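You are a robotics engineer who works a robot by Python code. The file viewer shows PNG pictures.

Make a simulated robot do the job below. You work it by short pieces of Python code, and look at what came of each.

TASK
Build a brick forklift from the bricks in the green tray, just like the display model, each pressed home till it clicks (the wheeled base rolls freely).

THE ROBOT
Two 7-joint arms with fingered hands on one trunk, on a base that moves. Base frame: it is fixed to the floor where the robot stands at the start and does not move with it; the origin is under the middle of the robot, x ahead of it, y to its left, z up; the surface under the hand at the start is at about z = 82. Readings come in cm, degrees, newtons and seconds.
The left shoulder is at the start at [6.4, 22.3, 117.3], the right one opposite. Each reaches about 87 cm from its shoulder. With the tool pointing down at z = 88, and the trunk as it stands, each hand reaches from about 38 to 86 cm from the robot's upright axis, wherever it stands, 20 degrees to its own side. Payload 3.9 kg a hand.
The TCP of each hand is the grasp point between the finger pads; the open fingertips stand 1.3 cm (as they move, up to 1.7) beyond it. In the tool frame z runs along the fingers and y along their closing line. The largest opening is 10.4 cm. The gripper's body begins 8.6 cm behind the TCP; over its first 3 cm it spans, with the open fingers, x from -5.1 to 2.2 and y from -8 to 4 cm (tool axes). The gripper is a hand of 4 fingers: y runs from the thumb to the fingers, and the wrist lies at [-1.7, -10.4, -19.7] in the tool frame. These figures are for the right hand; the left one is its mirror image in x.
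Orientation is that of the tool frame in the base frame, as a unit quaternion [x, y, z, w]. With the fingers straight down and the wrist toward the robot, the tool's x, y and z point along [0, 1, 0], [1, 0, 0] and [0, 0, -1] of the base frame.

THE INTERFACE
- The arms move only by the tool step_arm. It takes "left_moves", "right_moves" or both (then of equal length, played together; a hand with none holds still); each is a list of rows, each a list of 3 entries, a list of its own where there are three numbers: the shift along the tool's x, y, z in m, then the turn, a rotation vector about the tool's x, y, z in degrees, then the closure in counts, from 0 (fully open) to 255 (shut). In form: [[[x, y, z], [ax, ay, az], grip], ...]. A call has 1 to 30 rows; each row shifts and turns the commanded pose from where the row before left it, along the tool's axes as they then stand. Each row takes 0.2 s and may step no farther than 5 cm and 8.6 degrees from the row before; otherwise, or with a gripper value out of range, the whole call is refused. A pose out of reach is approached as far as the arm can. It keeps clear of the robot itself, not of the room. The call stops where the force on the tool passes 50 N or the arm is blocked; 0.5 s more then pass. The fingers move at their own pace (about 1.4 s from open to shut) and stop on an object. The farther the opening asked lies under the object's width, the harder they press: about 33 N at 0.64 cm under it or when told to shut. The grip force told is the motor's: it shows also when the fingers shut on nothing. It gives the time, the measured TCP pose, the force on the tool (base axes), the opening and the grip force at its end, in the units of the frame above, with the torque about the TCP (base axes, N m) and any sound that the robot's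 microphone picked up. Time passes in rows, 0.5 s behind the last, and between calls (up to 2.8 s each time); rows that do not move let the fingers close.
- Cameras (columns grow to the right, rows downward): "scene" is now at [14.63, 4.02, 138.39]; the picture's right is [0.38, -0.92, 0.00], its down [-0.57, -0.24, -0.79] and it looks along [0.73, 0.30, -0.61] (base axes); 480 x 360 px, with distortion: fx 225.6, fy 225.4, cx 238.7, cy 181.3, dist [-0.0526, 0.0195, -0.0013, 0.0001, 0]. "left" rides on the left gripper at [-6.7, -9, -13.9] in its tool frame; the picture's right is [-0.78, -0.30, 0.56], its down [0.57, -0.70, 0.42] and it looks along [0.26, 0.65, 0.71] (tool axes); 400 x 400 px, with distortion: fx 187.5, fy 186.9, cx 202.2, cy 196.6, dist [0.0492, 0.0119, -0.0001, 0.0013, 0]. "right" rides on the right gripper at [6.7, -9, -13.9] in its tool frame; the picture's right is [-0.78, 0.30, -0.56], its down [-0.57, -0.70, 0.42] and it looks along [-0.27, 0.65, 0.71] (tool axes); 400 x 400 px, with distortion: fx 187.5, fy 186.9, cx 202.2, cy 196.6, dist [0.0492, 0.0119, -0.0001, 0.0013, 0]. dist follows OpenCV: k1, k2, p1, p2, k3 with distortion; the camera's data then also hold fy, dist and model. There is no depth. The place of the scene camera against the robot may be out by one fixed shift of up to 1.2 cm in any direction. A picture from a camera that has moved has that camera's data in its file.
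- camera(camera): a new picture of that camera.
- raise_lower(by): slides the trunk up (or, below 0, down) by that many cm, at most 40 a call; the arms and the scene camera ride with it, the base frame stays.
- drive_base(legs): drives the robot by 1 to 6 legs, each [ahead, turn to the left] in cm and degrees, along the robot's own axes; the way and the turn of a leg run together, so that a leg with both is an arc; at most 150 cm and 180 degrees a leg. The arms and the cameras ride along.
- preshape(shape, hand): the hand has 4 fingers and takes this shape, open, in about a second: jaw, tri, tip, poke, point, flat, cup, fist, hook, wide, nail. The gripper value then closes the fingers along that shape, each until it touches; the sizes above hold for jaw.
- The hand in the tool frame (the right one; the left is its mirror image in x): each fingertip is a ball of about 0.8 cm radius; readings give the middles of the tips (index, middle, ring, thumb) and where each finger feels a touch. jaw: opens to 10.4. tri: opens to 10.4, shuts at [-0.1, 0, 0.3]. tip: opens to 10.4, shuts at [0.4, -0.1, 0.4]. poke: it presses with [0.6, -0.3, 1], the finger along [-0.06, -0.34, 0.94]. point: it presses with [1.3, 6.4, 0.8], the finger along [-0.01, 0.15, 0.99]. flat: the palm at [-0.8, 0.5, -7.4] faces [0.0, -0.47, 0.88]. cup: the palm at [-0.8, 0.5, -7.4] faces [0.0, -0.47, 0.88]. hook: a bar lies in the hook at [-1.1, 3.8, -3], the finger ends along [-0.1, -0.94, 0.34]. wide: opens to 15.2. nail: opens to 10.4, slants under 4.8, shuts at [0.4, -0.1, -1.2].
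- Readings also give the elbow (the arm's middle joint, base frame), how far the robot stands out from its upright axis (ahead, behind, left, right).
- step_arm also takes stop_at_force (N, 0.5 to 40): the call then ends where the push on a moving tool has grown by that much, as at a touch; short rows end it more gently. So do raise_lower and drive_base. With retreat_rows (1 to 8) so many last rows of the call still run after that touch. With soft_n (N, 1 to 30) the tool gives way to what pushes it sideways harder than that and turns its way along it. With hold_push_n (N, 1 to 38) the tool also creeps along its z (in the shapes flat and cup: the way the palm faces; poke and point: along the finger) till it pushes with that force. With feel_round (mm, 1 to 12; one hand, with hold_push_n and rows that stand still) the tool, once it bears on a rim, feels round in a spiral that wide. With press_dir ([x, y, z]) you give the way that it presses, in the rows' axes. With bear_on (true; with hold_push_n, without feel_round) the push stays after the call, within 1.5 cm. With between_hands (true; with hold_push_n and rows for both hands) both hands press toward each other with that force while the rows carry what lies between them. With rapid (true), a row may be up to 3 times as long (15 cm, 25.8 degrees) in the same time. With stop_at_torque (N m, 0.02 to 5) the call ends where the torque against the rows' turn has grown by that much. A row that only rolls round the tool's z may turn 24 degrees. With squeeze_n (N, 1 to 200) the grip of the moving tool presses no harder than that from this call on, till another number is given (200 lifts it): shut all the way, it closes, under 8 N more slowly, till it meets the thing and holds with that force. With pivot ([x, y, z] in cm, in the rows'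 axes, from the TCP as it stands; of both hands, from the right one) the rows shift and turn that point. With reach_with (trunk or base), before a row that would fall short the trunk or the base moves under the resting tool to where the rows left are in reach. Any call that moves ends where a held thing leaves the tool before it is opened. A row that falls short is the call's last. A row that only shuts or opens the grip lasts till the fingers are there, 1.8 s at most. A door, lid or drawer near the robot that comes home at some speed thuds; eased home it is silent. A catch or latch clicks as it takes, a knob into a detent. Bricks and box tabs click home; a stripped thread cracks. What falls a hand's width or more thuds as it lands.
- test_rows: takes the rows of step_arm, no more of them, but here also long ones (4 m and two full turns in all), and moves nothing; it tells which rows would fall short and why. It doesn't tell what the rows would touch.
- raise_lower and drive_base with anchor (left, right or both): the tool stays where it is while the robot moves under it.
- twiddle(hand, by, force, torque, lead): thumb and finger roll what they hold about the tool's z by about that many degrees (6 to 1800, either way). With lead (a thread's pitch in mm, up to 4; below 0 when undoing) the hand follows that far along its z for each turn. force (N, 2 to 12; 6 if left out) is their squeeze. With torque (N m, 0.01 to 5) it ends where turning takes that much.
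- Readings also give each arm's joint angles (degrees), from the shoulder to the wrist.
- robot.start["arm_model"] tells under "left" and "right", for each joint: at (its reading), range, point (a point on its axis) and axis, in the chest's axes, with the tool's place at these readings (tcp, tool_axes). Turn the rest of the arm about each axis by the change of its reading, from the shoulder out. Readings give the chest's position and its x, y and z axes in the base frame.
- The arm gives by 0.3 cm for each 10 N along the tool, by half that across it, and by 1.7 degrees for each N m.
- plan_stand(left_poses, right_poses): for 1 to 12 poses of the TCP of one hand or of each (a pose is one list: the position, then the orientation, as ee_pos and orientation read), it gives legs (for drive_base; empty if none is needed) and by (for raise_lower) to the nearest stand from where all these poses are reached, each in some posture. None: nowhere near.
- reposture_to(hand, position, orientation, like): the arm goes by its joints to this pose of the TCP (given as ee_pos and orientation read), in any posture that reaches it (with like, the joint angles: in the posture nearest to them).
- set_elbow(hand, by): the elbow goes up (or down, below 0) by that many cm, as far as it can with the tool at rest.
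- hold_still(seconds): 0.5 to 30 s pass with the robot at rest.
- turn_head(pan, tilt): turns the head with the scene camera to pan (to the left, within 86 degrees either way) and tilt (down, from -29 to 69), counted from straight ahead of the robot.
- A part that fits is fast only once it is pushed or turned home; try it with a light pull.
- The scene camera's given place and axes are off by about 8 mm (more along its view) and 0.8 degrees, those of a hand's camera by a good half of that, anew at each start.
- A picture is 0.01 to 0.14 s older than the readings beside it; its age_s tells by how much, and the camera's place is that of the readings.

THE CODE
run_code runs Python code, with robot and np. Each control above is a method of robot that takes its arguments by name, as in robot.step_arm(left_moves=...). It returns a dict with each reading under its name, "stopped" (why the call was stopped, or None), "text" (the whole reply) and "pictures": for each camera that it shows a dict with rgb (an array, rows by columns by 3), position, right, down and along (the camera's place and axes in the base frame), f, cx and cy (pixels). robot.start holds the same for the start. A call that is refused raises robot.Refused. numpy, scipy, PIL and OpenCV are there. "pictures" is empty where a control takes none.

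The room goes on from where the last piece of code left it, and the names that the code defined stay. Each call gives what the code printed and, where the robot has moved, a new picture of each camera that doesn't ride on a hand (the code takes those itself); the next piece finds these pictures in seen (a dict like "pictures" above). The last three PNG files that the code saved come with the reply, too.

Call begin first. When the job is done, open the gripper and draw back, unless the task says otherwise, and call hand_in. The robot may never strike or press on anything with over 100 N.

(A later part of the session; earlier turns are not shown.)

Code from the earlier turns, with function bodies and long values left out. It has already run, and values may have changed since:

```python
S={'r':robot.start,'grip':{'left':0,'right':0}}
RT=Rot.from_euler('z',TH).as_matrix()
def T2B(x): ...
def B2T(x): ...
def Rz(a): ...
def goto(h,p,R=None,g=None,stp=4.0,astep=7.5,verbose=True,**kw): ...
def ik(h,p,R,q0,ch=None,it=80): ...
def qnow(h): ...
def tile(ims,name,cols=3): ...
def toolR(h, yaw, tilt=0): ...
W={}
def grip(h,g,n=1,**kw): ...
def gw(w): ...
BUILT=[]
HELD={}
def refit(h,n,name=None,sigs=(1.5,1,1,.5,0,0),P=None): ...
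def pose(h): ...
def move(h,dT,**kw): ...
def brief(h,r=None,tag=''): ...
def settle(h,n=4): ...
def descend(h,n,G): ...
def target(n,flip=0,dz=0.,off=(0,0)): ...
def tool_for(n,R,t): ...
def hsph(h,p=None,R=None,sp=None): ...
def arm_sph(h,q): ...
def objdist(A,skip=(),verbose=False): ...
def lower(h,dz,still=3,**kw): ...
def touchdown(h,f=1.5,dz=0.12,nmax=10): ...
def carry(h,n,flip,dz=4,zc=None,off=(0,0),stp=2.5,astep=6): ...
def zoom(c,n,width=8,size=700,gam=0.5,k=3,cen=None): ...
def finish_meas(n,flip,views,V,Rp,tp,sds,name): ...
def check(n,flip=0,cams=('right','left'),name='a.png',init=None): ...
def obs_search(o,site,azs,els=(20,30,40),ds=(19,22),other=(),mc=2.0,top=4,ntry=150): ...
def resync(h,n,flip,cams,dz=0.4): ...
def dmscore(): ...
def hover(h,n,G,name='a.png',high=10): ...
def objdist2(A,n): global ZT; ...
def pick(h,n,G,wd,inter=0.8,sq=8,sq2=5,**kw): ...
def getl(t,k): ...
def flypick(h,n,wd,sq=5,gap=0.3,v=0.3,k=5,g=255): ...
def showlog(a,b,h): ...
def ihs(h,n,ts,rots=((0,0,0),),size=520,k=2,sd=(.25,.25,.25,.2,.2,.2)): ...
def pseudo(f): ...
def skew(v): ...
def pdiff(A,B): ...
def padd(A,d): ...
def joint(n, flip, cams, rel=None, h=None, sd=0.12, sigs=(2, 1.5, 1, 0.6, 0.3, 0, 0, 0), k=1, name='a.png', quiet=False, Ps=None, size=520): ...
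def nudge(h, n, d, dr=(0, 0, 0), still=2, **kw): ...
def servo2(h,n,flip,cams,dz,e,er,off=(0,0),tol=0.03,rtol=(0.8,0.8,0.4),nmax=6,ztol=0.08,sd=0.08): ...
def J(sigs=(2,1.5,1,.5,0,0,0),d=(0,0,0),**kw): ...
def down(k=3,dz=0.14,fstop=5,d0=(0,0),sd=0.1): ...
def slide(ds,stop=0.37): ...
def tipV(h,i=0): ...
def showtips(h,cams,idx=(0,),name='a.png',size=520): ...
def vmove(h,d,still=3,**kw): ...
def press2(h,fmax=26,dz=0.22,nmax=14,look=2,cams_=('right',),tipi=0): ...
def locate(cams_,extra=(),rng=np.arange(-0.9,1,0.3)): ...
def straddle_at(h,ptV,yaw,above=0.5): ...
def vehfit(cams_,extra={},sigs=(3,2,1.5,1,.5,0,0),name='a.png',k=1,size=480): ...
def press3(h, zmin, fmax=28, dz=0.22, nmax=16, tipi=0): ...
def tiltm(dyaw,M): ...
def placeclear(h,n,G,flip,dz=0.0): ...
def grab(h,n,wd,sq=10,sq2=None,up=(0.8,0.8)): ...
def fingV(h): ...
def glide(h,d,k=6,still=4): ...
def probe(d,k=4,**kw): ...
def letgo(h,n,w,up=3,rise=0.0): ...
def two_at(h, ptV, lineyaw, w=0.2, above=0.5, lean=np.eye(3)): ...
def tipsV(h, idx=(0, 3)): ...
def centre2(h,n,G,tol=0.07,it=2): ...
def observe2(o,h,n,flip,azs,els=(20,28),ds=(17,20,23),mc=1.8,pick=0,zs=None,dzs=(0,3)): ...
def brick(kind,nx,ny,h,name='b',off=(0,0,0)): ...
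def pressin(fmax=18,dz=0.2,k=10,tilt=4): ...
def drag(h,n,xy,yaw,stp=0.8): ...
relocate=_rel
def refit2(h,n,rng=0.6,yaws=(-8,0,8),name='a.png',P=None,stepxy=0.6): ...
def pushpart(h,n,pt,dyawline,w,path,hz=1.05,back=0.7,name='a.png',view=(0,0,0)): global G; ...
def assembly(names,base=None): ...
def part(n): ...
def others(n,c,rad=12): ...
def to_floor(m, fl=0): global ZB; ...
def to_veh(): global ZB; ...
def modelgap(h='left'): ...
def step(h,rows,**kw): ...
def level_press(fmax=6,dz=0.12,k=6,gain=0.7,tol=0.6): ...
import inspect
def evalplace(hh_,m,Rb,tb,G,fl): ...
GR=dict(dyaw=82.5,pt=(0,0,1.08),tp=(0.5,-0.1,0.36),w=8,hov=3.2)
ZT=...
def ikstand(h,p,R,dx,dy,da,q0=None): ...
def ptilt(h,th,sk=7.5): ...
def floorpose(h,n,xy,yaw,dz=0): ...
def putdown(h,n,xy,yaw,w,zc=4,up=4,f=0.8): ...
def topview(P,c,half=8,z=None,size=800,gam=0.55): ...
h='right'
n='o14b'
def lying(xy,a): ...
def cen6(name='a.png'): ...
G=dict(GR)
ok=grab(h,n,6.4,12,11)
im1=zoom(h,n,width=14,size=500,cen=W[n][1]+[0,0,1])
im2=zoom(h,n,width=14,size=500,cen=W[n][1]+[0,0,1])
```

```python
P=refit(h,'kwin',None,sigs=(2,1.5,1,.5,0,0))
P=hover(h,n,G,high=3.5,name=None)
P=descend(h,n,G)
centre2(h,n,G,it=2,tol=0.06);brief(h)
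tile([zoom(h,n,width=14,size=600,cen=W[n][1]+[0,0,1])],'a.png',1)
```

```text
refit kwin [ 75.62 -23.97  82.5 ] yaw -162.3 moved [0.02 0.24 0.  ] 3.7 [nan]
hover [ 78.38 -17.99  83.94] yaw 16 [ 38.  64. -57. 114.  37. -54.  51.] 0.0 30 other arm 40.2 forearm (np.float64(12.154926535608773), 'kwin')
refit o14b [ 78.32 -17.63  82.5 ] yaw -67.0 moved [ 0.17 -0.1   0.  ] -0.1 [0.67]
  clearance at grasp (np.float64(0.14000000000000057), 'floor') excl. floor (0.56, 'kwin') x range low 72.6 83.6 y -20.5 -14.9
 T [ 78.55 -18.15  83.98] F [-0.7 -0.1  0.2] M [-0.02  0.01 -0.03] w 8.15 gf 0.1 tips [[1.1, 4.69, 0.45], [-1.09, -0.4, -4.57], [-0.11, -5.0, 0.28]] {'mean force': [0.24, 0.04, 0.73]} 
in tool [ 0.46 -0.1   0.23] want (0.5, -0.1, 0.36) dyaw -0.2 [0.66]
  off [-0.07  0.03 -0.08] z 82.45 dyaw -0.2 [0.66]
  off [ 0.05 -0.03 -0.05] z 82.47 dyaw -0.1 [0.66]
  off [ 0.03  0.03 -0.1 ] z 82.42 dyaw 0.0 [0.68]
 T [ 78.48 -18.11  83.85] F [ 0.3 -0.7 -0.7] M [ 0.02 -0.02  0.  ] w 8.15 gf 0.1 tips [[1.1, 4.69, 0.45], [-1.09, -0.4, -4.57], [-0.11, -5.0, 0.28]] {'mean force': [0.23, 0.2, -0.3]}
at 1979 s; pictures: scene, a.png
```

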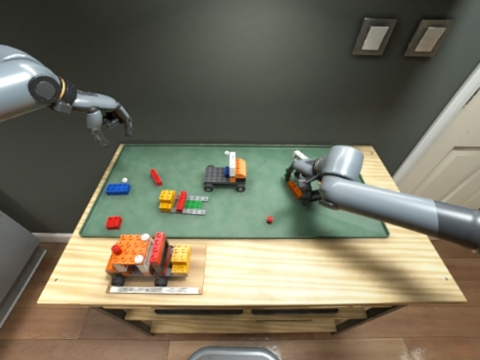

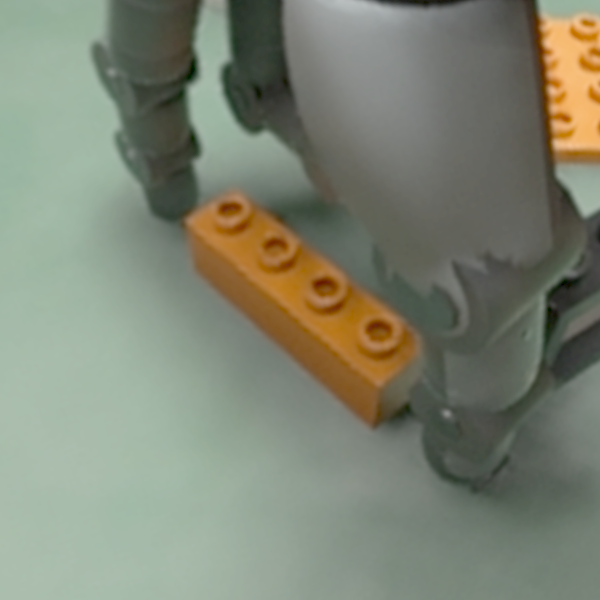

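```python
W['kwin']=(RT@Rz(-166),T2B([75.6,-24.21,ZT]))
ok=grab(h,n,6.4,12,11)
if ok: tile([ihs(h,n,[HELD[n][2]],size=500)],'a.png',1)
```

```text
shut T [ 78.48 -18.11  83.85] F [-0.1  0.   0. ] M [0.01 0.01 0.01] w 5.85 gf 12.4 tips [[1.06, 3.42, 0.4], [-1.1, -0.36, -5.24], [-0.1, -3.91, 0.31]] {'touch': [[0.95, 2.89, 0.39], None, None, [0.0, -3.38, 0.39]]} 
  lift T [ 78.55 -18.07  85.5 ] F [-0.3  0.2  0.2] M [ 0.01 -0.   -0.02] w 5.87 gf 12.1 tips [[1.06, 3.42, 0.4], [-1.04, -0.15, -5.67], [-0.1, -3.91, 0.31]] {'touch': [[0.88, 2.87, 0.43], None, None, [-0.03, -3.39, 0.28]]} 
  held T [ 78.57 -18.06  85.48] F [-0.1  0.1  0.3] M [-0.03  0.02 -0.02] w 5.85 gf 10.9 tips [[1.06, 3.42, 0.4], [-1.04, -0.15, -5.67], [-0.1, -4.0, 0.3]] {'mean force': [-0.24, 0.32, -0.05], 'touch': [[0.95, 2.9, 0.41], None, None, [0.03, -3.42, 0.31]]} 
  ih 0.68 [ 0.47 -0.19  1.3 ] [-0.1 -1.  -1.3] z 84.17
at 1982 s; pictures: scene, a.png
```

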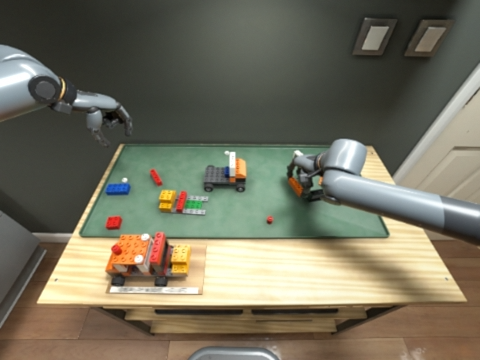

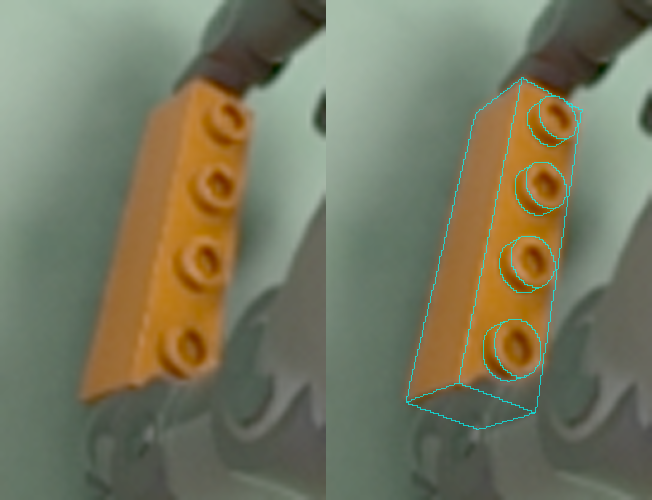

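```python
flip=180
p,R=tool_for(n,*target(n,flip,0));q,e_,mm=ik(h,p,R,qnow(h));print(B2T(p),q.round(),e_,mm,objdist(arm_sph(h,q)),objdist2(hsph(h,p,R),'base'))
move(h,[0,0,11],verbose=False,stp=3)
carry(h,n,flip,dz=9,zc=97);print('gap',modelgap(h),B2T(S['r']['right_elbow']))
carry(h,n,flip,dz=3,zc=88);print('gap',modelgap(h),B2T(S['r']['right_elbow']))
O=observe2('left',h,n,flip,azs=(40,55,70,115,125,135),els=(25,33,41),ds=(18,21,24),zs=0.8)
cams=['left','right']
out=vehfit(cams,sigs=(4,3,2,1.5,1,.5,0,0),name='b.png')
e,er=joint(n,flip,cams,h=h,sd=0.3)
```

```text
[72.35 12.66 84.43] [ 59.  13. -77.  93.  23. -94. 100.] 3.009105410927285e-14 21.417870931638944 (np.float64(3.02059561825145), 'model') (1.31, 'veh')
carry to [72.35 12.66 93.43] yaw -11 [ 85.  22. -85. 102.  49. -91. 112.] 0.0 24
  to other arm 5.2
 T [72.37 12.6  93.27] F [-0.9  0.   0.9] M [ 0.01 -0.03 -0.03] w 5.81 gf 10.7 tips [[1.06, 3.42, 0.4], [-1.04, -0.15, -5.67], [0.02, -4.07, 0.29]] {'mean force': [-0.34, 0.27, -0.49], 'touch': [[0.97, 2.95, 0.47], None, None, [0.08, -3.41, 0.33]]} 
gap 8.383333183309865 [ 57.09 -22.53 110.14]
carry to [72.35 12.66 87.43] yaw -11 [ 73.  18. -83.  98.  37. -92. 109.] 0.0 23
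  to other arm 7.1
 T [72.34 12.65 87.57] F [ 0.6 -0.8 -0.6] M [0.01 0.03 0.  ] w 5.81 gf 10.8 tips [[1.06, 3.42, 0.4], [-1.04, -0.15, -5.67], [0.02, -4.07, 0.29]] {'mean force': [0.19, 0.0, -0.04], 'touch': [[0.84, 2.85, 0.38], None, None, [0.08, -3.46, 0.32]]} 
gap 5.815171978439787 [ 56.11 -21.82 108.07]
[81.5 21.6 87.3] (115, 25, 18, 0.5, -0.45) hand 3.5 obj 2.4 [ 34.  78. -62. 111.  50.   1. -11.] 33
[79.7 25.2 85.7] (115, 25, 21, 0.5, -0.45) hand 5.2 obj 2.2 [ 25.  79. -45. 111.  96. -14. -43.] 33
[79.7 25.2 86.4] (115, 33, 21, 0.5, -0.45) hand 2.9 obj 2.6 [ 35.  81. -56. 113.  77. -18. -20.] 31
obs [81.44 21.64 87.25] elbow [ 37.84  49.14 111.69]
  veh left [72.04 10.83 82.5 ] yaw 87.6 [0.68]
  veh right [72.26 10.58 82.5 ] yaw 87.5 [0.64]
  err [-0.1  -0.05  3.03] rot [-0.   2.2 -0. ] sd [0.02 0.01 0.01] | veh [-0.07 -0.02] ih [ 0.34 -0.06  1.41] chg [-0.14  0.12  0.11] sc [[0.71, 0.76], [0.64, 0.58]]
at 2003 s; pictures: scene, b.png, a.png
```

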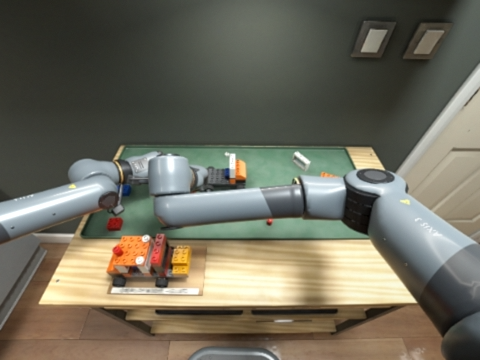

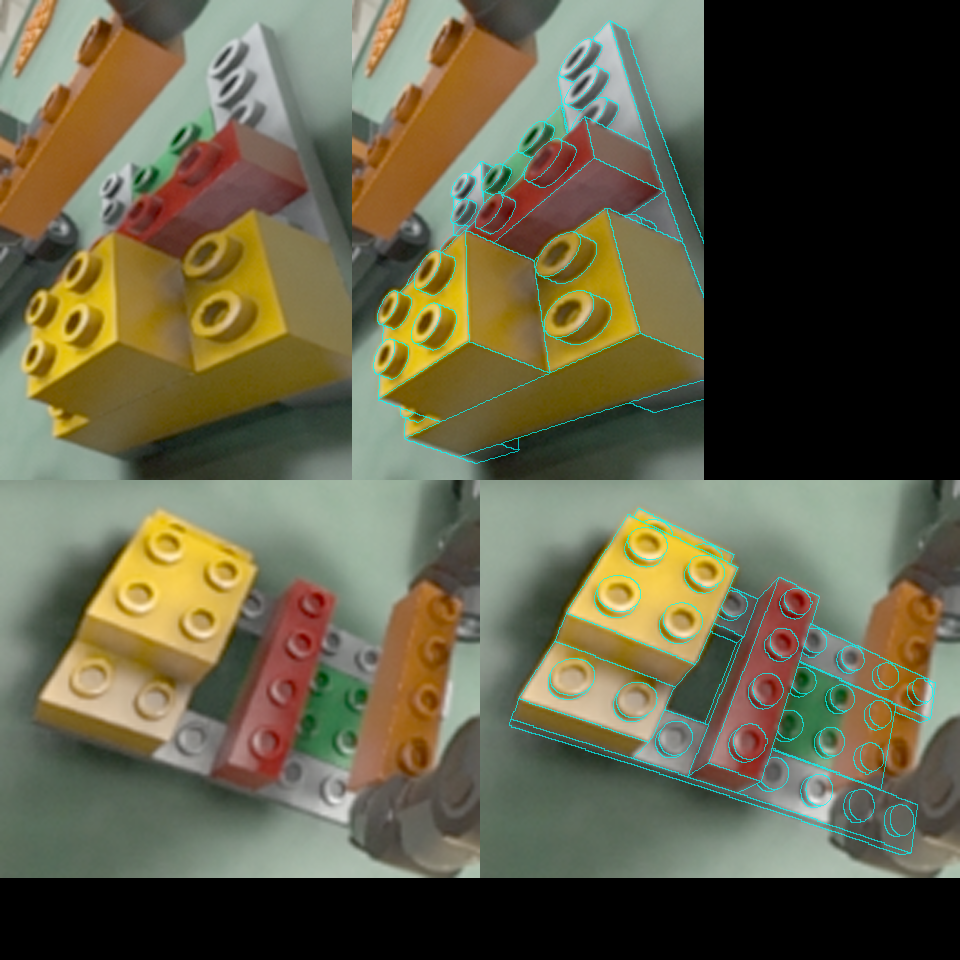

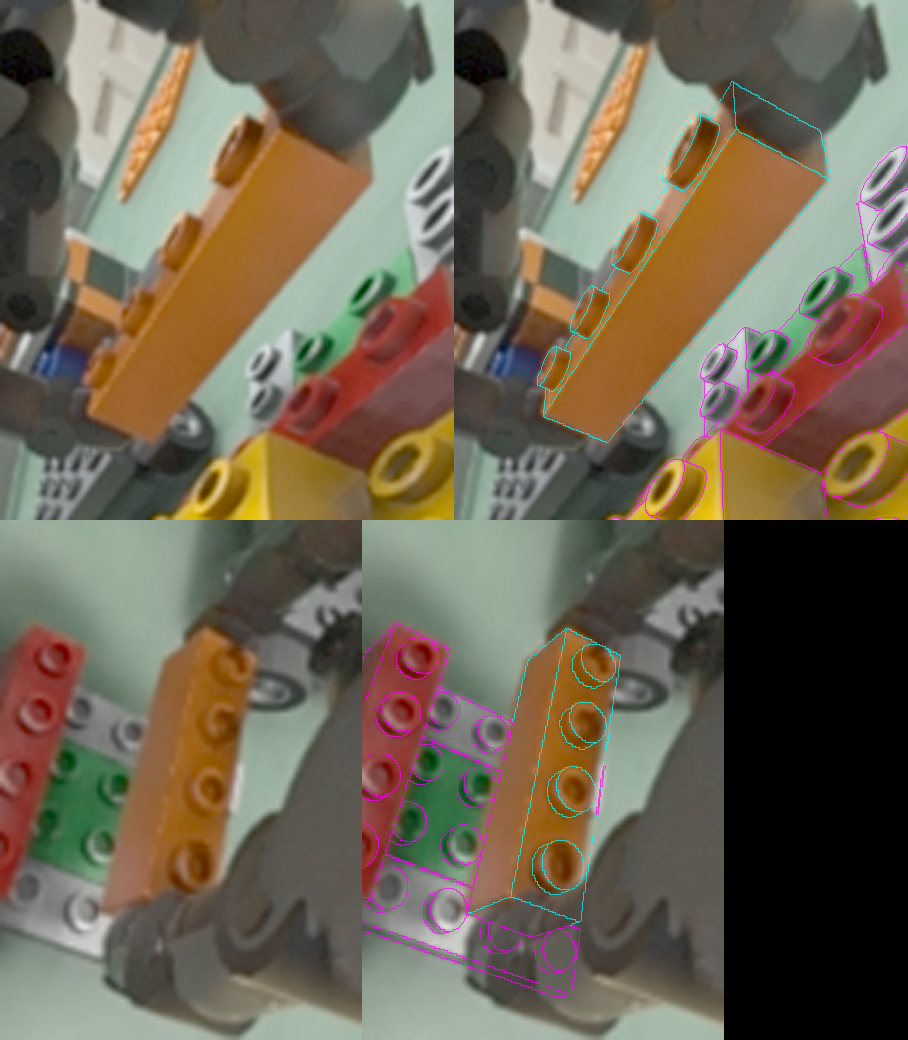

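```python
e,er=servo2(h,n,flip,cams,1.2,e,er,tol=0.05,nmax=3,sd=0.12)
e,er=servo2(h,n,flip,cams,0.55,e,er,tol=0.025,nmax=5,ztol=0.06,rtol=(0.7,0.9,0.4))
```

```text
err [0.08 0.04 1.2 ] rot [ 0.4 -2.5 -1.2] sd [0.02 0.01 0.01] | veh [0.01 0.01] ih [ 0.49 -0.15  1.4 ] chg [ 0.15 -0.08 -0.01] sc [[0.71, 0.73], [0.66, 0.63]]
  err [0.05 0.01 1.21] rot [ 0.3 -0.7  0. ] sd [0.02 0.01 0.01] | veh [-0.  0.] ih [ 0.49 -0.15  1.4 ] chg [0. 0. 0.] sc [[0.7, 0.72], [0.66, 0.61]]
  err [-0.02 -0.01  1.19] rot [0.2 0.1 1. ] sd [0.02 0.01 0.01] | veh [-0.  0.] ih [ 0.44 -0.14  1.39] chg [-0.05  0.01 -0.01] sc [[0.7, 0.72], [0.66, 0.61]]
  err [0.05 0.03 0.62] rot [ 0.5 -0.5 -0.3] sd [0.02 0.01 0.01] | veh [ 0.01 -0.01] ih [ 0.49 -0.13  1.42] chg [0.05 0.   0.02] sc [[0.72, 0.72], [0.66, 0.62]]
  err [ 0.03 -0.    0.54] rot [ 0.5 -1.  -0.3] sd [0.02 0.01 0.01] | veh [-0.01  0.  ] ih [ 0.5  -0.13  1.41] chg [ 0.01 -0.   -0.01] sc [[0.72, 0.71], [0.66, 0.62]]
  err [-0.01 -0.03  0.52] rot [ 0.3 -0.2 -0. ] sd [0.02 0.01 0.01] | veh [-0.   -0.01] ih [ 0.5  -0.17  1.4 ] chg [ 0.   -0.03 -0.01] sc [[0.72, 0.73], [0.65, 0.61]]
  err [0.04 0.03 0.55] rot [-0.5 -0.1 -0.6] sd [0.02 0.01 0.01] | veh [ 0.01 -0.  ] ih [ 0.54 -0.16  1.44] chg [0.03 0.01 0.04] sc [[0.72, 0.72], [0.65, 0.61]]
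  err [0.08 0.04 0.54] rot [-0.5 -0.6  0.3] sd [0.02 0.01 0.01] | veh [0. 0.] ih [ 0.56 -0.16  1.43] chg [ 0.02 -0.01 -0.01] sc [[0.71, 0.72], [0.65, 0.61]]
at 2011 s; pictures: scene, a.png
```

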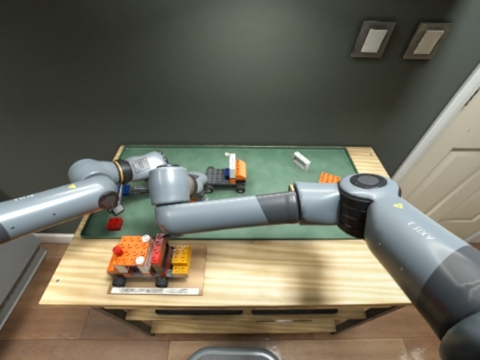

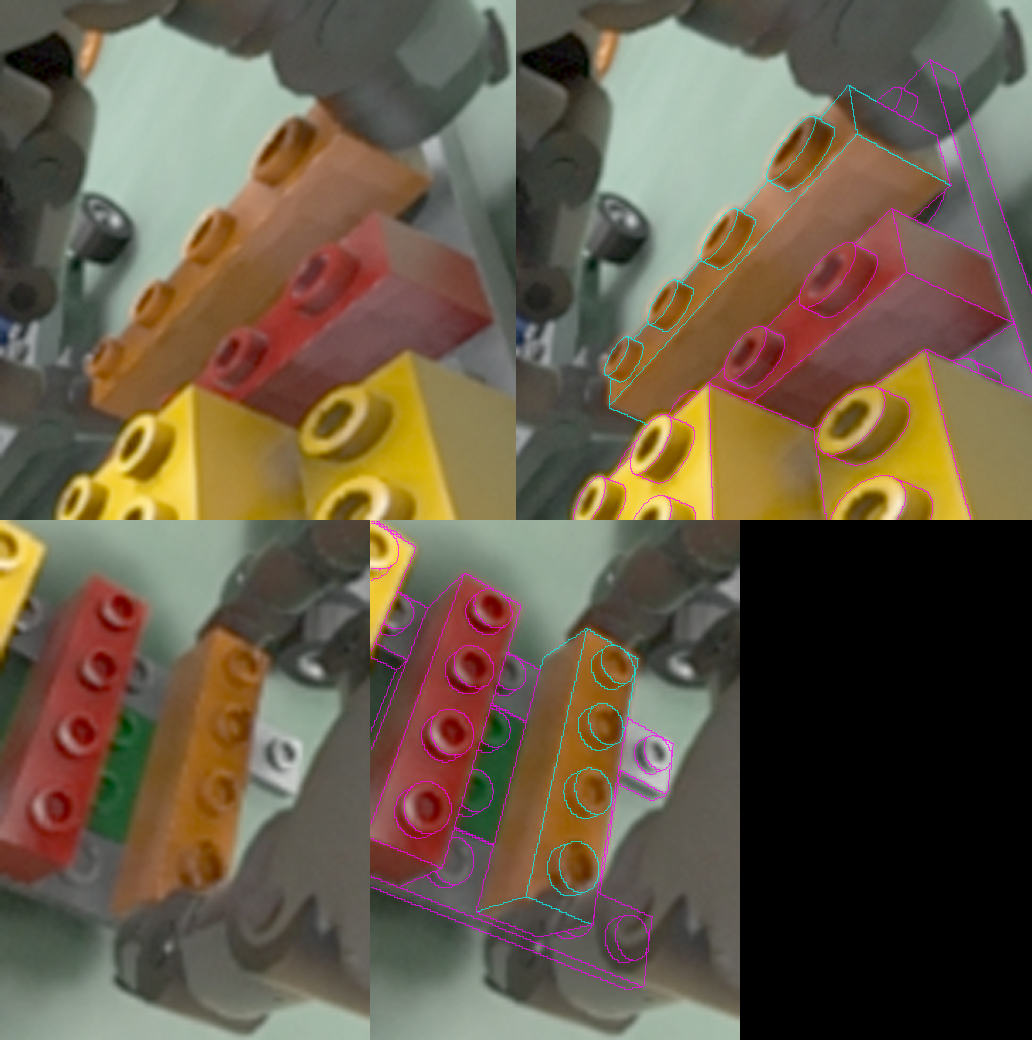

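```python
e,er=down(3,0.12,1.5,d0=(-0.05,-0.025))
```

```text
F [ 0.1 -0.1  0.1] w 5.97 touch z [0.42, 0.32]   err [-0.03 -0.    0.39] rot [-0.5  0.1  0.2] sd [0.02 0.01 0.01] | veh [-0.   -0.01] ih [ 0.53 -0.17  1.43] chg [-0.02 -0.    0.  ] sc [[0.72, 0.72], [0.66, 0.61]]
 F [-0.  -0.1  0.6] w 5.97 touch z [0.37, 0.21]   err [ 0.   -0.03  0.29] rot [-0.5  0.1  0.2] sd [0.02 0.01 0.01] | veh [-0.    0.02] ih [ 0.53 -0.17  1.44] chg [-0. -0.  0.] sc [[0.72, 0.71], [0.65, 0.6]]
 F [0.3 0.4 1.8] w 5.88 touch z [0.28, 0.32]   err [ 0.   -0.03  0.26] rot [-0.4  0.1  0.2] sd [0.02 0.01 0.01] | veh [-0.01 -0.01] ih [ 0.51 -0.17  1.41] chg [-0.02 -0.01 -0.03] sc [[0.72, 0.72], [0.65, 0.6]]
at 2014 s; pictures: scene, a.png
```

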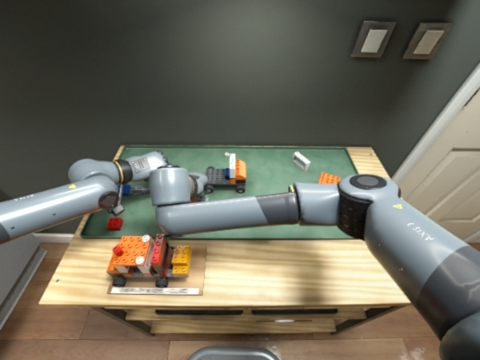

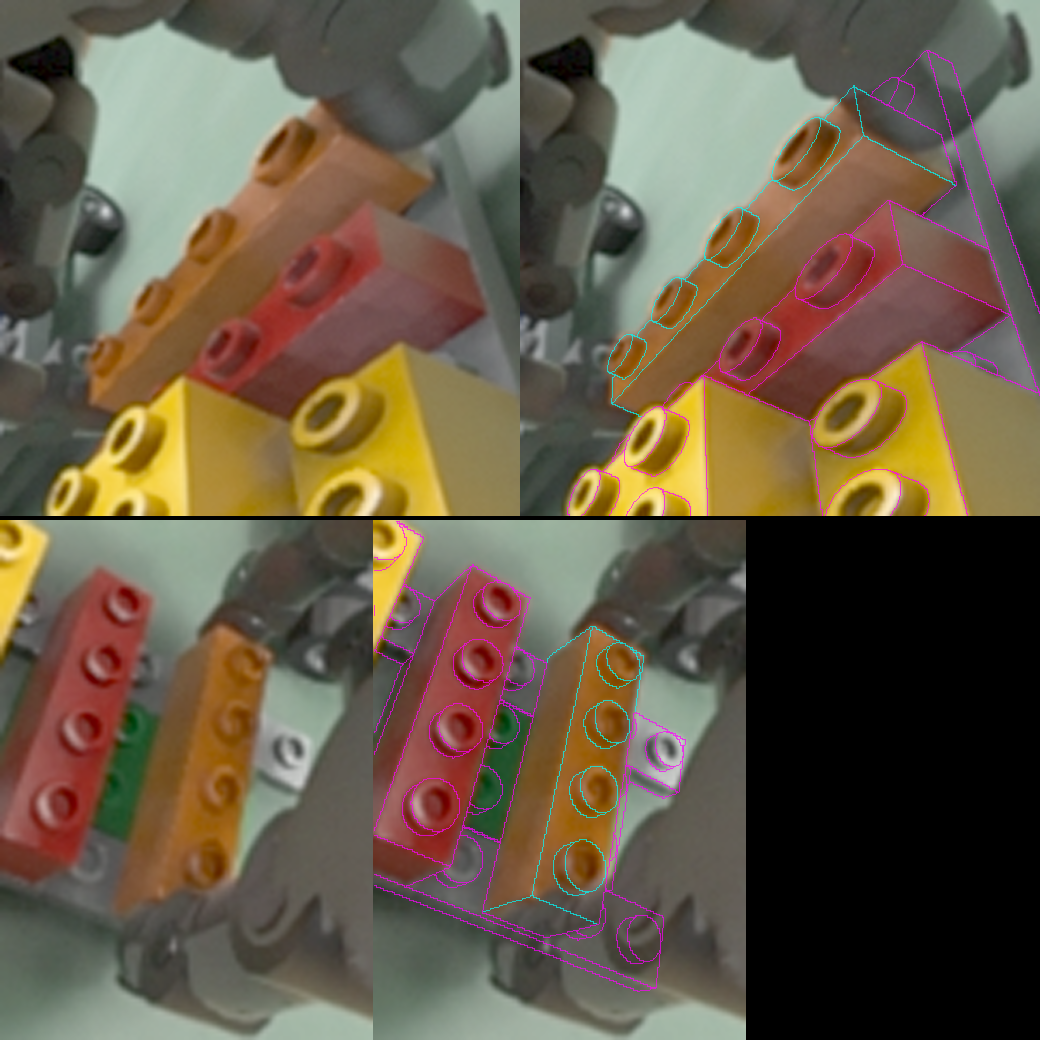

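```python
e,er=level_press(fmax=12,dz=0.15,k=10,tol=1.0)
```

```text
F [ 0.6 -0.3  3.6] dr [ 0. -0. -0.] w 5.87   err [-0.01 -0.03  0.23] rot [-0.3 -1.3  0.4] sd [0.02 0.01 0.01] | veh [ 0. -0.] ih [ 0.52 -0.18  1.39] chg [ 0.02 -0.   -0.01] sc [[0.72, 0.72], [0.65, 0.62]]
 F [0.9 0.2 5.7] dr [ 0.   0.9 -0. ] w 5.83   err [-0.01 -0.04  0.22] rot [-0.5 -0.7  0.2] sd [0.02 0.01 0.01] | veh [-0.03 -0.02] ih [ 0.53 -0.18  1.36] chg [ 0.01 -0.   -0.03] sc [[0.72, 0.71], [0.65, 0.61]]
 F [0.4 0.2 7.5] dr [ 0.  0. -0.] w 5.86   err [ 0.   -0.04  0.2 ] rot [-0.4  0.2  0.5] sd [0.02 0.01 0.01] | veh [ 0. -0.] ih [ 0.5  -0.19  1.34] chg [-0.03 -0.01 -0.02] sc [[0.72, 0.72], [0.65, 0.61]]
 F [0.8 0.2 9. ] dr [ 0. -0. -0.] w 5.82   err [-0.01 -0.04  0.19] rot [-0.5 -0.1  0.7] sd [0.02 0.01 0.01] | veh [0. 0.] ih [ 0.51 -0.21  1.3 ] chg [ 0.01 -0.01 -0.04] sc [[0.72, 0.72], [0.65, 0.61]]
 F [ 0.8 -0.1 10.6] dr [ 0.  0. -0.] w 5.91   err [-0.02 -0.05  0.17] rot [-0.3 -0.3  0.5] sd [0.02 0.01 0.01] | veh [-0. -0.] ih [ 0.52 -0.22  1.25] chg [ 0.01 -0.01 -0.05] sc [[0.72, 0.71], [0.65, 0.62]]
 F [ 0.1  0.2 10.4] dr [ 0.  0. -0.] w 5.93   err [ 0.   -0.04  0.14] rot [-0.2  1.8  0.4] sd [0.02 0.02 0.01] | veh [ 0. -0.] ih [ 0.49 -0.23  1.1 ] chg [-0.03 -0.01 -0.15] sc [[0.72, 0.71], [0.65, 0.61]]
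 F [ 0.  -1.4  9.3] dr [ 0.  -1.2 -0. ] w 5.94   err [ 0.02 -0.03 -0.05] rot [-0.   0.9  0.5] sd [0.02 0.01 0.01] | veh [-0.    0.01] ih [ 0.51 -0.2   1.08] chg [ 0.02  0.03 -0.02] sc [[0.72, 0.71], [0.65, 0.62]]
  EXTRA {'heard': 'click'}
 F [ 0.1 -0.2 10.4] dr [ 0. -0. -0.] w 5.94 click  err [ 0.02 -0.02 -0.08] rot [0.1 0.1 0.4] sd [0.02 0.01 0.01] | veh [ 0.   -0.01] ih [ 0.52 -0.22  1.04] chg [ 0.01 -0.02 -0.03] sc [[0.72, 0.71], [0.65, 0.64]]
at 2023 s; pictures: scene, a.png
```

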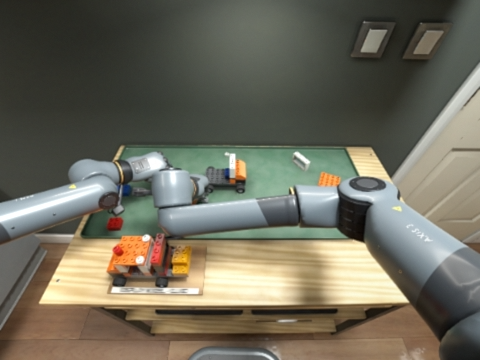

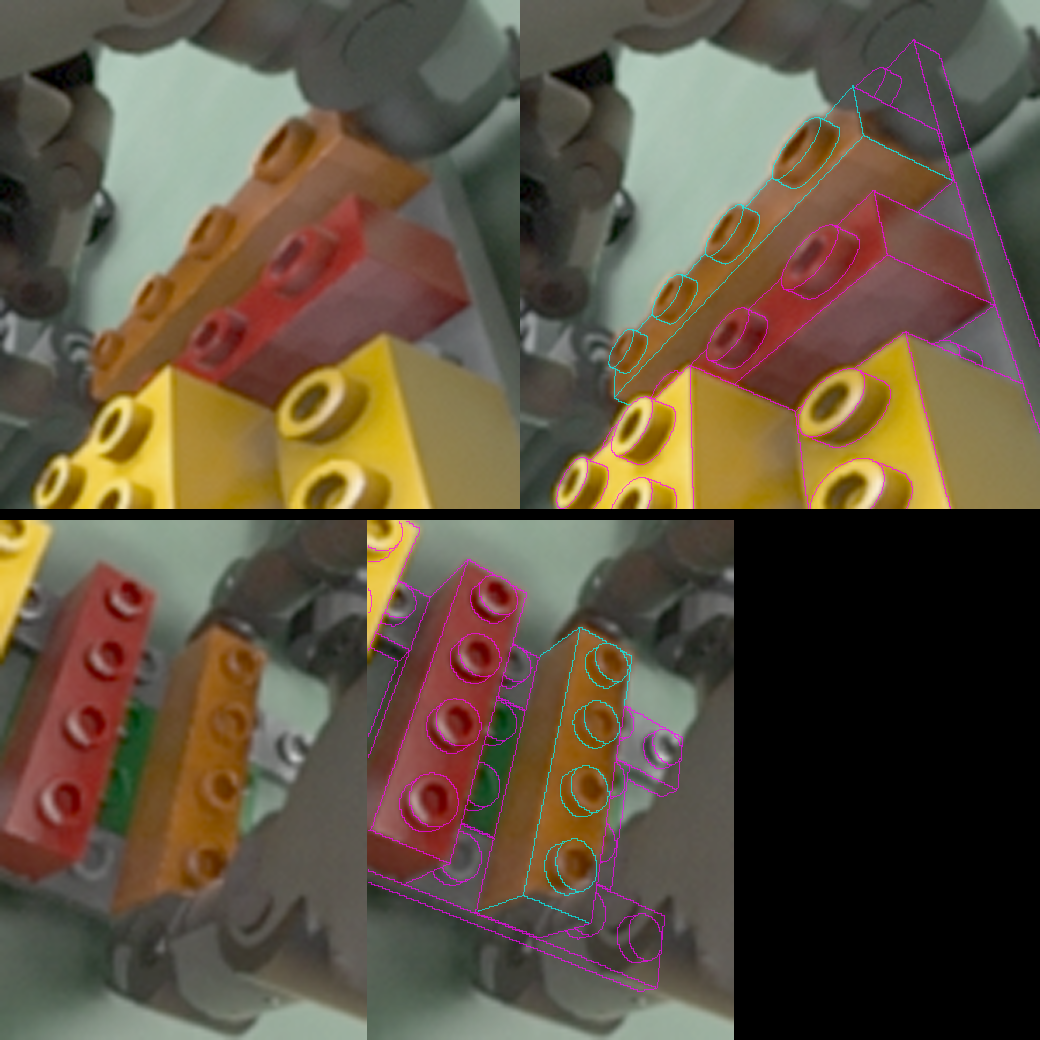

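```python
letgo(h,n,7.7,up=7);BUILT.append(n)
out=vehfit(['left','right'],name='a.png')
goto('left',pose('left')[0]+T2B([0,4,12]),verbose=False,stop_at_force=5)
goto('right',pose('right')[0]+T2B([0,0,8]),verbose=False,stop_at_force=5)
goto('right',T2B([78,-20,101]),toolR('right',30),verbose=False)
```

```text
T [72.46 12.49 84.32] F [0.4 0.3 0.3] M [-0.02 -0.02  0.05] w 6.02 gf 11.1 tips [[1.01, 3.42, 0.45], [-1.04, -0.15, -5.67], [0.13, -4.01, 0.19]] {'mean force': [-0.11, 0.66, 0.9], 'touch': [[0.88, 2.86, 0.37], None, None, [0.12, -3.38, 0.31]]} 
  opened T [72.46 12.48 84.28] F [-0.1 -0.1  0.3] M [-0.01 -0.02  0.01] w 7.76 gf 0.0 tips [[1.09, 4.51, 0.34], [-1.12, -0.43, -4.64], [0.05, -4.63, 0.26]] {'mean force': [-0.13, -0.02, -0.01]} 
  veh left [72.06 10.86 82.5 ] yaw 87.8 [0.67]
  veh right [72.18 10.77 82.5 ] yaw 87.3 [0.62]
at 2046 s; pictures: scene, a.png
```

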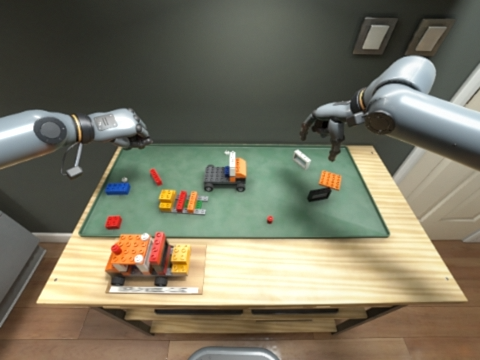

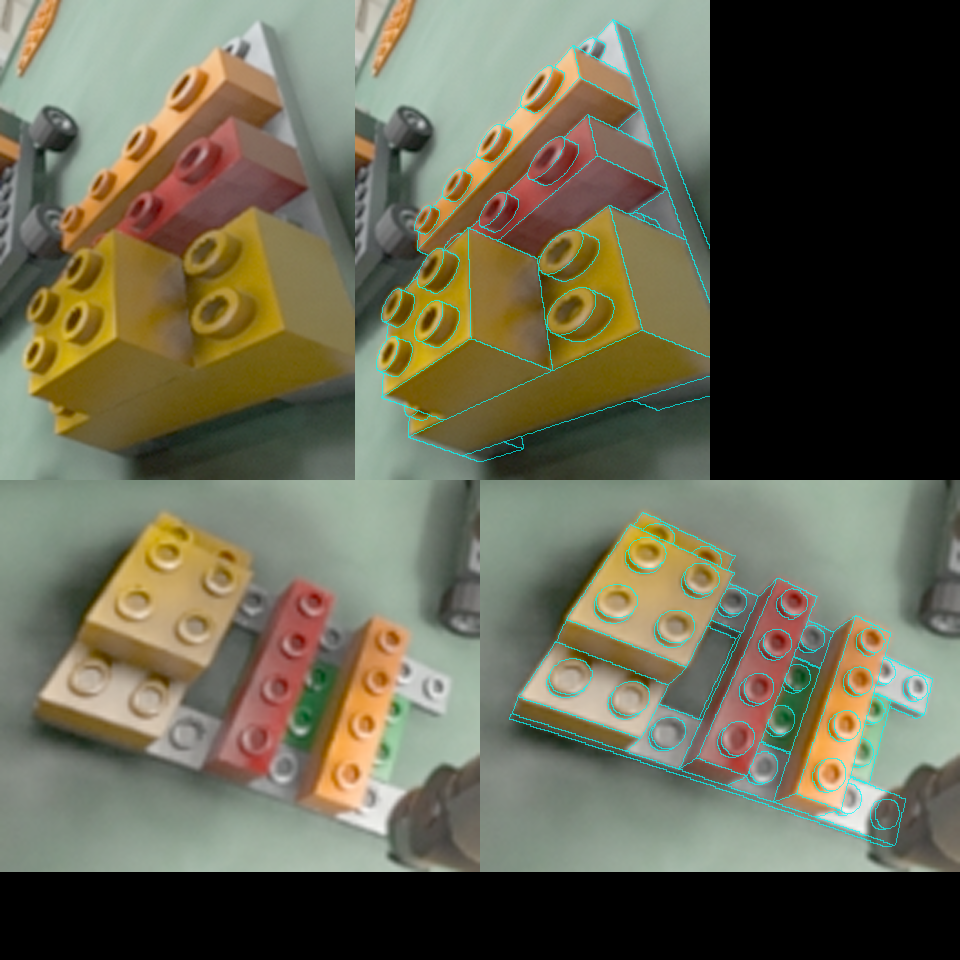

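```python
h='right';n='w_b'
G=dict(dyaw=82.5,pt=(0,0,2.3),tp=(0.5,-0.1,0.36),w=8.2,hov=3.5)
P=hover(h,n,G,high=8,name='b.png')
P=descend(h,n,G)
centre2(h,n,G,it=2,tol=0.06);brief(h)
tile([zoom(h,n,width=14,size=600,cen=W[n][1]+[0,0,2])],'a.png',1)
```

```text
hover [ 91.16 -21.65  85.16] yaw 28 [ 50.  50. -52.  80.  65. -50.   8.] 0.0 64 other arm 39.3 forearm (np.float64(13.215323245133302), 'kwin')
refit w_b [ 90.9  -21.44  82.5 ] yaw -55.2 moved [ 0.06 -0.19  0.  ] -0.3 [0.69]
Traceback (most recent call last):
  File "code264", line 3, in <module>
    P=hover(h,n,G,high=8,name='b.png')
  File "code93", line 14, in hover
    print('  clearance at grasp',objdist(sp[sp[:,2]>0]+[0,0,0,0],skip=(n,)),'excl. floor',objdist2(sp,n),'x range low',(X[low,0]-sp[low,3]).min().round(1),(X[low,0]+sp[low,3]).max().round(1),'y',(X[low,1]-sp[low,3]).min().round(1),(X[low,1]+sp[low,3]).max().round(1))
                                                                                                                       ~~~~~~~~~~~~~~~~~~~~~~~~^^
ValueError: zero-size array to reduction operation minimum which has no identity
at 2055 s; pictures: scene, b.png
```

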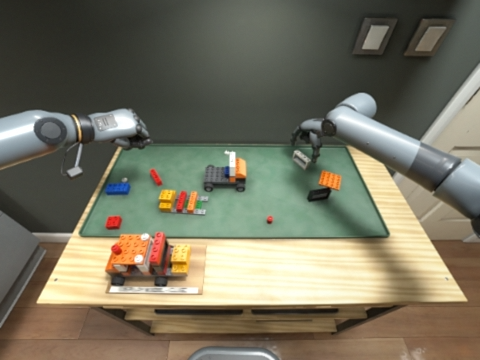

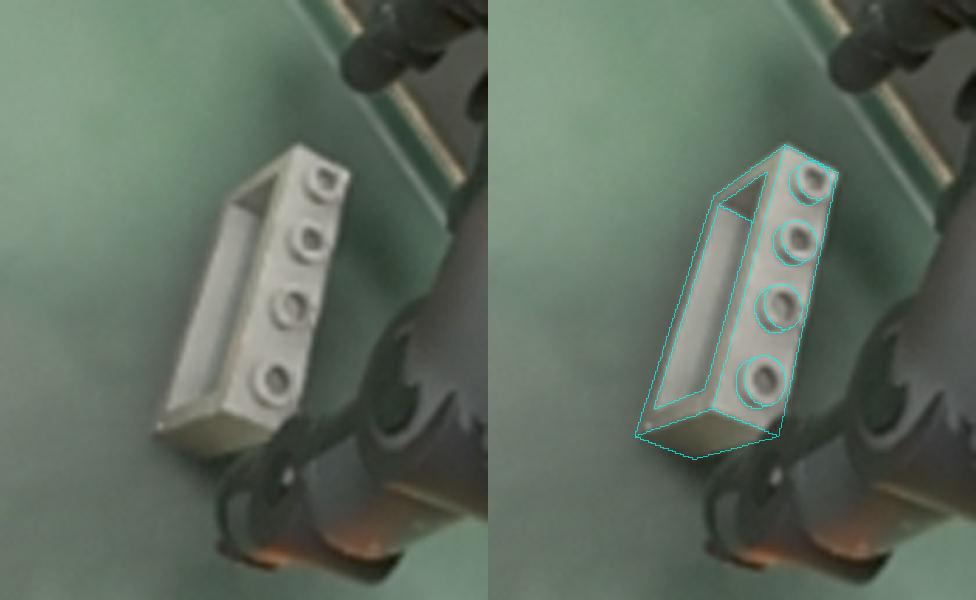

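```python
src=inspect.getsource(hover).replace("low=sp[:,2]-sp[:,3]<83.8","low=sp[:,2]-sp[:,3]<max(83.8,(sp[:,2]-sp[:,3]).min()+0.3)");exec(src)
P=descend(h,n,G)
centre2(h,n,G,it=2,tol=0.06);brief(h)
ok=grab(h,n,6.4,14,18)
if ok: tile([ihs(h,n,[HELD[n][2]],size=500)],'a.png',1)
```

```text
T [ 91.23 -21.85  85.21] F [-0.6  0.   0.3] M [0.02 0.02 0.  ] w 7.99 gf 0.1 tips [[1.09, 4.79, 0.44], [-1.12, -0.43, -4.64], [-0.01, -5.04, 0.24]] {'mean force': [0.15, -0.07, 0.06]} 
in tool [ 0.53 -0.08  0.27] want (0.5, -0.1, 0.36) dyaw 0.3 [0.59]
  off [-0.04  0.1   0.02] z 82.39 dyaw 0.1 [0.6]
  off [-0.03  0.09  0.01] z 82.39 dyaw -0.1 [0.6]
  off [ 0.02 -0.03 -0.01] z 82.33 dyaw 0.1 [0.61]
 T [ 91.3  -21.82  85.13] F [ 0.8 -0.4 -0.2] M [-0.01  0.04  0.  ] w 7.99 gf 0.2 tips [[1.09, 4.79, 0.44], [-1.12, -0.43, -4.64], [-0.01, -5.04, 0.24]] {'mean force': [-0.07, -0.24, 0.14]} 
  shut T [ 91.3  -21.82  85.12] F [ 0.3  0.2 -0.1] M [-0.04 -0.01 -0.03] w 5.92 gf 14.5 tips [[1.06, 3.53, 0.43], [-1.11, -0.45, -5.14], [-0.14, -3.68, 0.27]] {'touch': [[0.88, 3.06, 0.38], None, None, [-0.08, -3.27, 0.25]]} 
  lift T [ 91.49 -21.97  86.79] F [-0.1 -0.8 -0.7] M [ 0.01 -0.01  0.  ] w 5.81 gf 14.8 tips [[1.06, 3.53, 0.43], [-1.09, -0.32, -5.69], [-0.07, -3.81, 0.28]] {'touch': [[0.87, 3.1, 0.37], None, None, [-0.06, -3.23, 0.3]]} 
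  held T [ 91.51 -21.94  86.76] F [-0.2  0.3 -0.2] M [-0.03 -0.03  0.  ] w 5.75 gf 17.9 tips [[0.91, 3.48, 0.38], [-1.09, -0.32, -5.69], [-0.09, -3.85, 0.23]] {'mean force': [0.5, -0.03, -0.4], 'touch': [[0.86, 3.14, 0.46], None, None, [-0.01, -3.25, 0.35]]} 
  ih 0.64 [0.39 0.04 2.65] [-0.3 -1.1 -1.7] z 84.01
at 2064 s; pictures: scene, a.png
```

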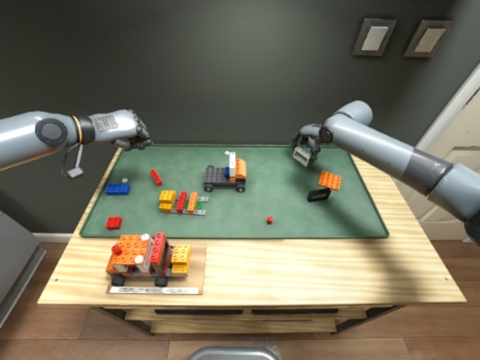

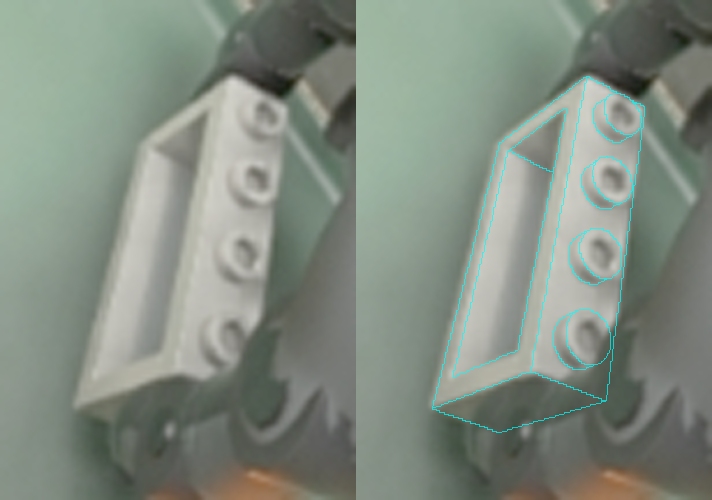

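```python
flip=180
move(h,[0,0,11],verbose=False,stp=3)
carry(h,n,flip,dz=7,zc=98);print('gap',modelgap(h),B2T(S['r']['right_elbow']))
carry(h,n,flip,dz=2.5,zc=88);print('gap',modelgap(h),B2T(S['r']['right_elbow']))
O=observe2('left',h,n,flip,azs=(115,125,135),els=(20,28,35),ds=(18,21,24),zs=0.8)
cams=['left','right']
out=vehfit(cams,sigs=(4,3,2,1.5,1,.5,0,0),name=None)
e,er=joint(n,flip,cams,h=h,sd=0.3)
```

```text
carry to [72.03 12.83 94.7 ] yaw -11 [ 87.  23. -85. 104.  52. -91. 113.] 0.0 24
  to other arm 6.3
 T [72.13 12.89 94.62] F [-0.2 -0.6  1.2] M [-0.02  0.01  0.  ] w 5.75 gf 18.1 tips [[0.91, 3.48, 0.38], [-1.14, -0.21, -5.63], [-0.09, -3.81, 0.36]] {'mean force': [0.24, -0.14, 0.32], 'touch': [[0.97, 3.08, 0.34], None, None, [0.07, -3.16, 0.27]]} 
gap 8.442881297309459 [ 56.62 -21.8  109.88]
carry to [72.03 12.83 90.2 ] yaw -11 [ 79.  20. -84. 101.  43. -92. 111.] 0.0 23
  to other arm 5.1
 T [72.03 12.69 90.36] F [-0.4 -0.4  0.4] M [-0.05  0.02 -0.01] w 5.75 gf 17.6 tips [[0.91, 3.48, 0.38], [-1.14, -0.21, -5.63], [-0.09, -3.81, 0.36]] {'mean force': [0.05, 0.27, -0.22], 'touch': [[0.97, 3.08, 0.37], None, None, [-0.01, -3.25, 0.31]]} 
gap 7.578218138183312 [ 56.11 -21.76 108.61]
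[81.2 22.  88.5] (115, 20, 18, 0.5, -0.45) hand 4.8 obj 3.0 [ 16.  70. -32. 112.  94. -14. -57.] 32
[81.1 20.8 91.4] (115, 20, 18, 0.5, -0.45) hand 2.8 obj 4.0 [ 10.  66. -23. 116.  93. -16. -73.] 28
[81.5 21.  90.2] (115, 28, 18, 0.5, -0.45) hand 2.7 obj 4.2 [ 31.  79. -53. 116.  62.  -8. -26.] 28
obs [81.13 22.1  88.44] elbow [ 37.3   49.39 113.18]
  veh left [71.9  10.71 82.5 ] yaw 87.6 [0.68]
  veh right [72.19 10.7  82.5 ] yaw 87.4 [0.63]
  err [0.25 0.2  2.62] rot [ 0.1 -1.2 -0.3] sd [0.02 0.01 0.01] | veh [-0.08 -0.02] ih [ 0.52 -0.02  2.63] chg [ 0.12 -0.06 -0.02] sc [[0.7, 0.73], [0.63, 0.68]]
at 2081 s; pictures: scene, a.png
```

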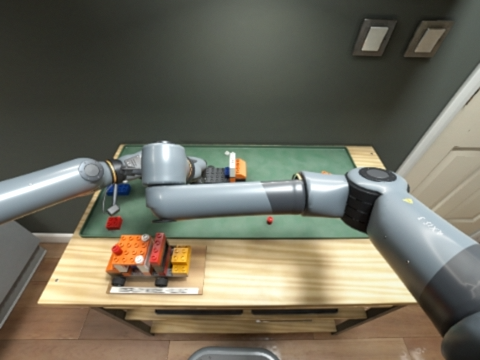

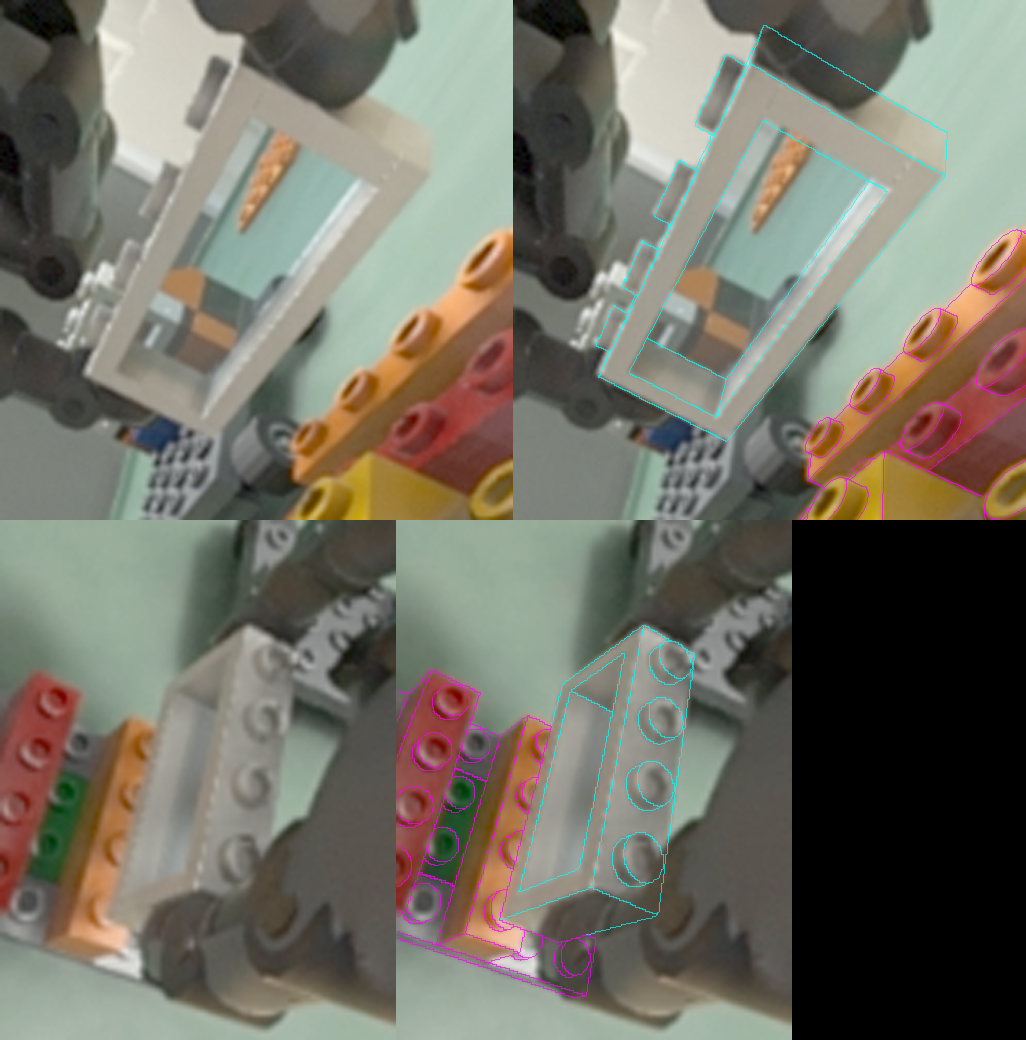

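```python
e,er=servo2(h,n,flip,cams,1.1,e,er,tol=0.05,nmax=3,sd=0.12)
e,er=servo2(h,n,flip,cams,0.58,e,er,tol=0.03,nmax=4,ztol=0.07,rtol=(0.7,0.7,0.5))
e,er=down(3,0.12,1.3,d0=(-e[0]*.7,-e[1]*.7))
```

```text
err [0.02 0.04 1.13] rot [ 0.  -0.1  0.1] sd [0.01 0.01 0.01] | veh [ 0.   -0.01] ih [ 0.5  -0.03  2.61] chg [-0.02 -0.01 -0.02] sc [[0.7, 0.76], [0.65, 0.69]]
  err [ 0.02 -0.    0.64] rot [ 0.1 -0.4 -0.1] sd [0.01 0.01 0.01] | veh [-0.02  0.01] ih [ 0.49 -0.02  2.63] chg [-0.01  0.01  0.02] sc [[0.7, 0.77], [0.65, 0.7]]
 F [ 0.1 -0.4 -0.5] w 5.74 touch z [0.38, 0.33]   err [-0.07 -0.02  0.51] rot [ 0.1 -0.3 -0.1] sd [0.01 0.01 0.01] | veh [ 0.01 -0.01] ih [ 0.49 -0.02  2.64] chg [0.   0.   0.01] sc [[0.71, 0.77], [0.65, 0.69]]
 F [-0.2  0.   0.2] w 5.77 touch z [0.41, 0.27]   err [-0.05 -0.05  0.39] rot [ 0.  -0.4 -0.2] sd [0.01 0.01 0.01] | veh [-0.  0.] ih [ 0.5  -0.01  2.63] chg [ 0.    0.   -0.01] sc [[0.71, 0.76], [0.66, 0.7]]
 F [0.2 0.3 1.8] w 5.78 touch z [0.37, 0.26]   err [ 0.01 -0.02  0.32] rot [-0.1 -0.1  0.2] sd [0.01 0.01 0.01] | veh [-0.01  0.02] ih [ 0.52 -0.02  2.62] chg [ 0.03 -0.01 -0.01] sc [[0.71, 0.76], [0.65, 0.67]]
at 2086 s; pictures: scene, a.png
```

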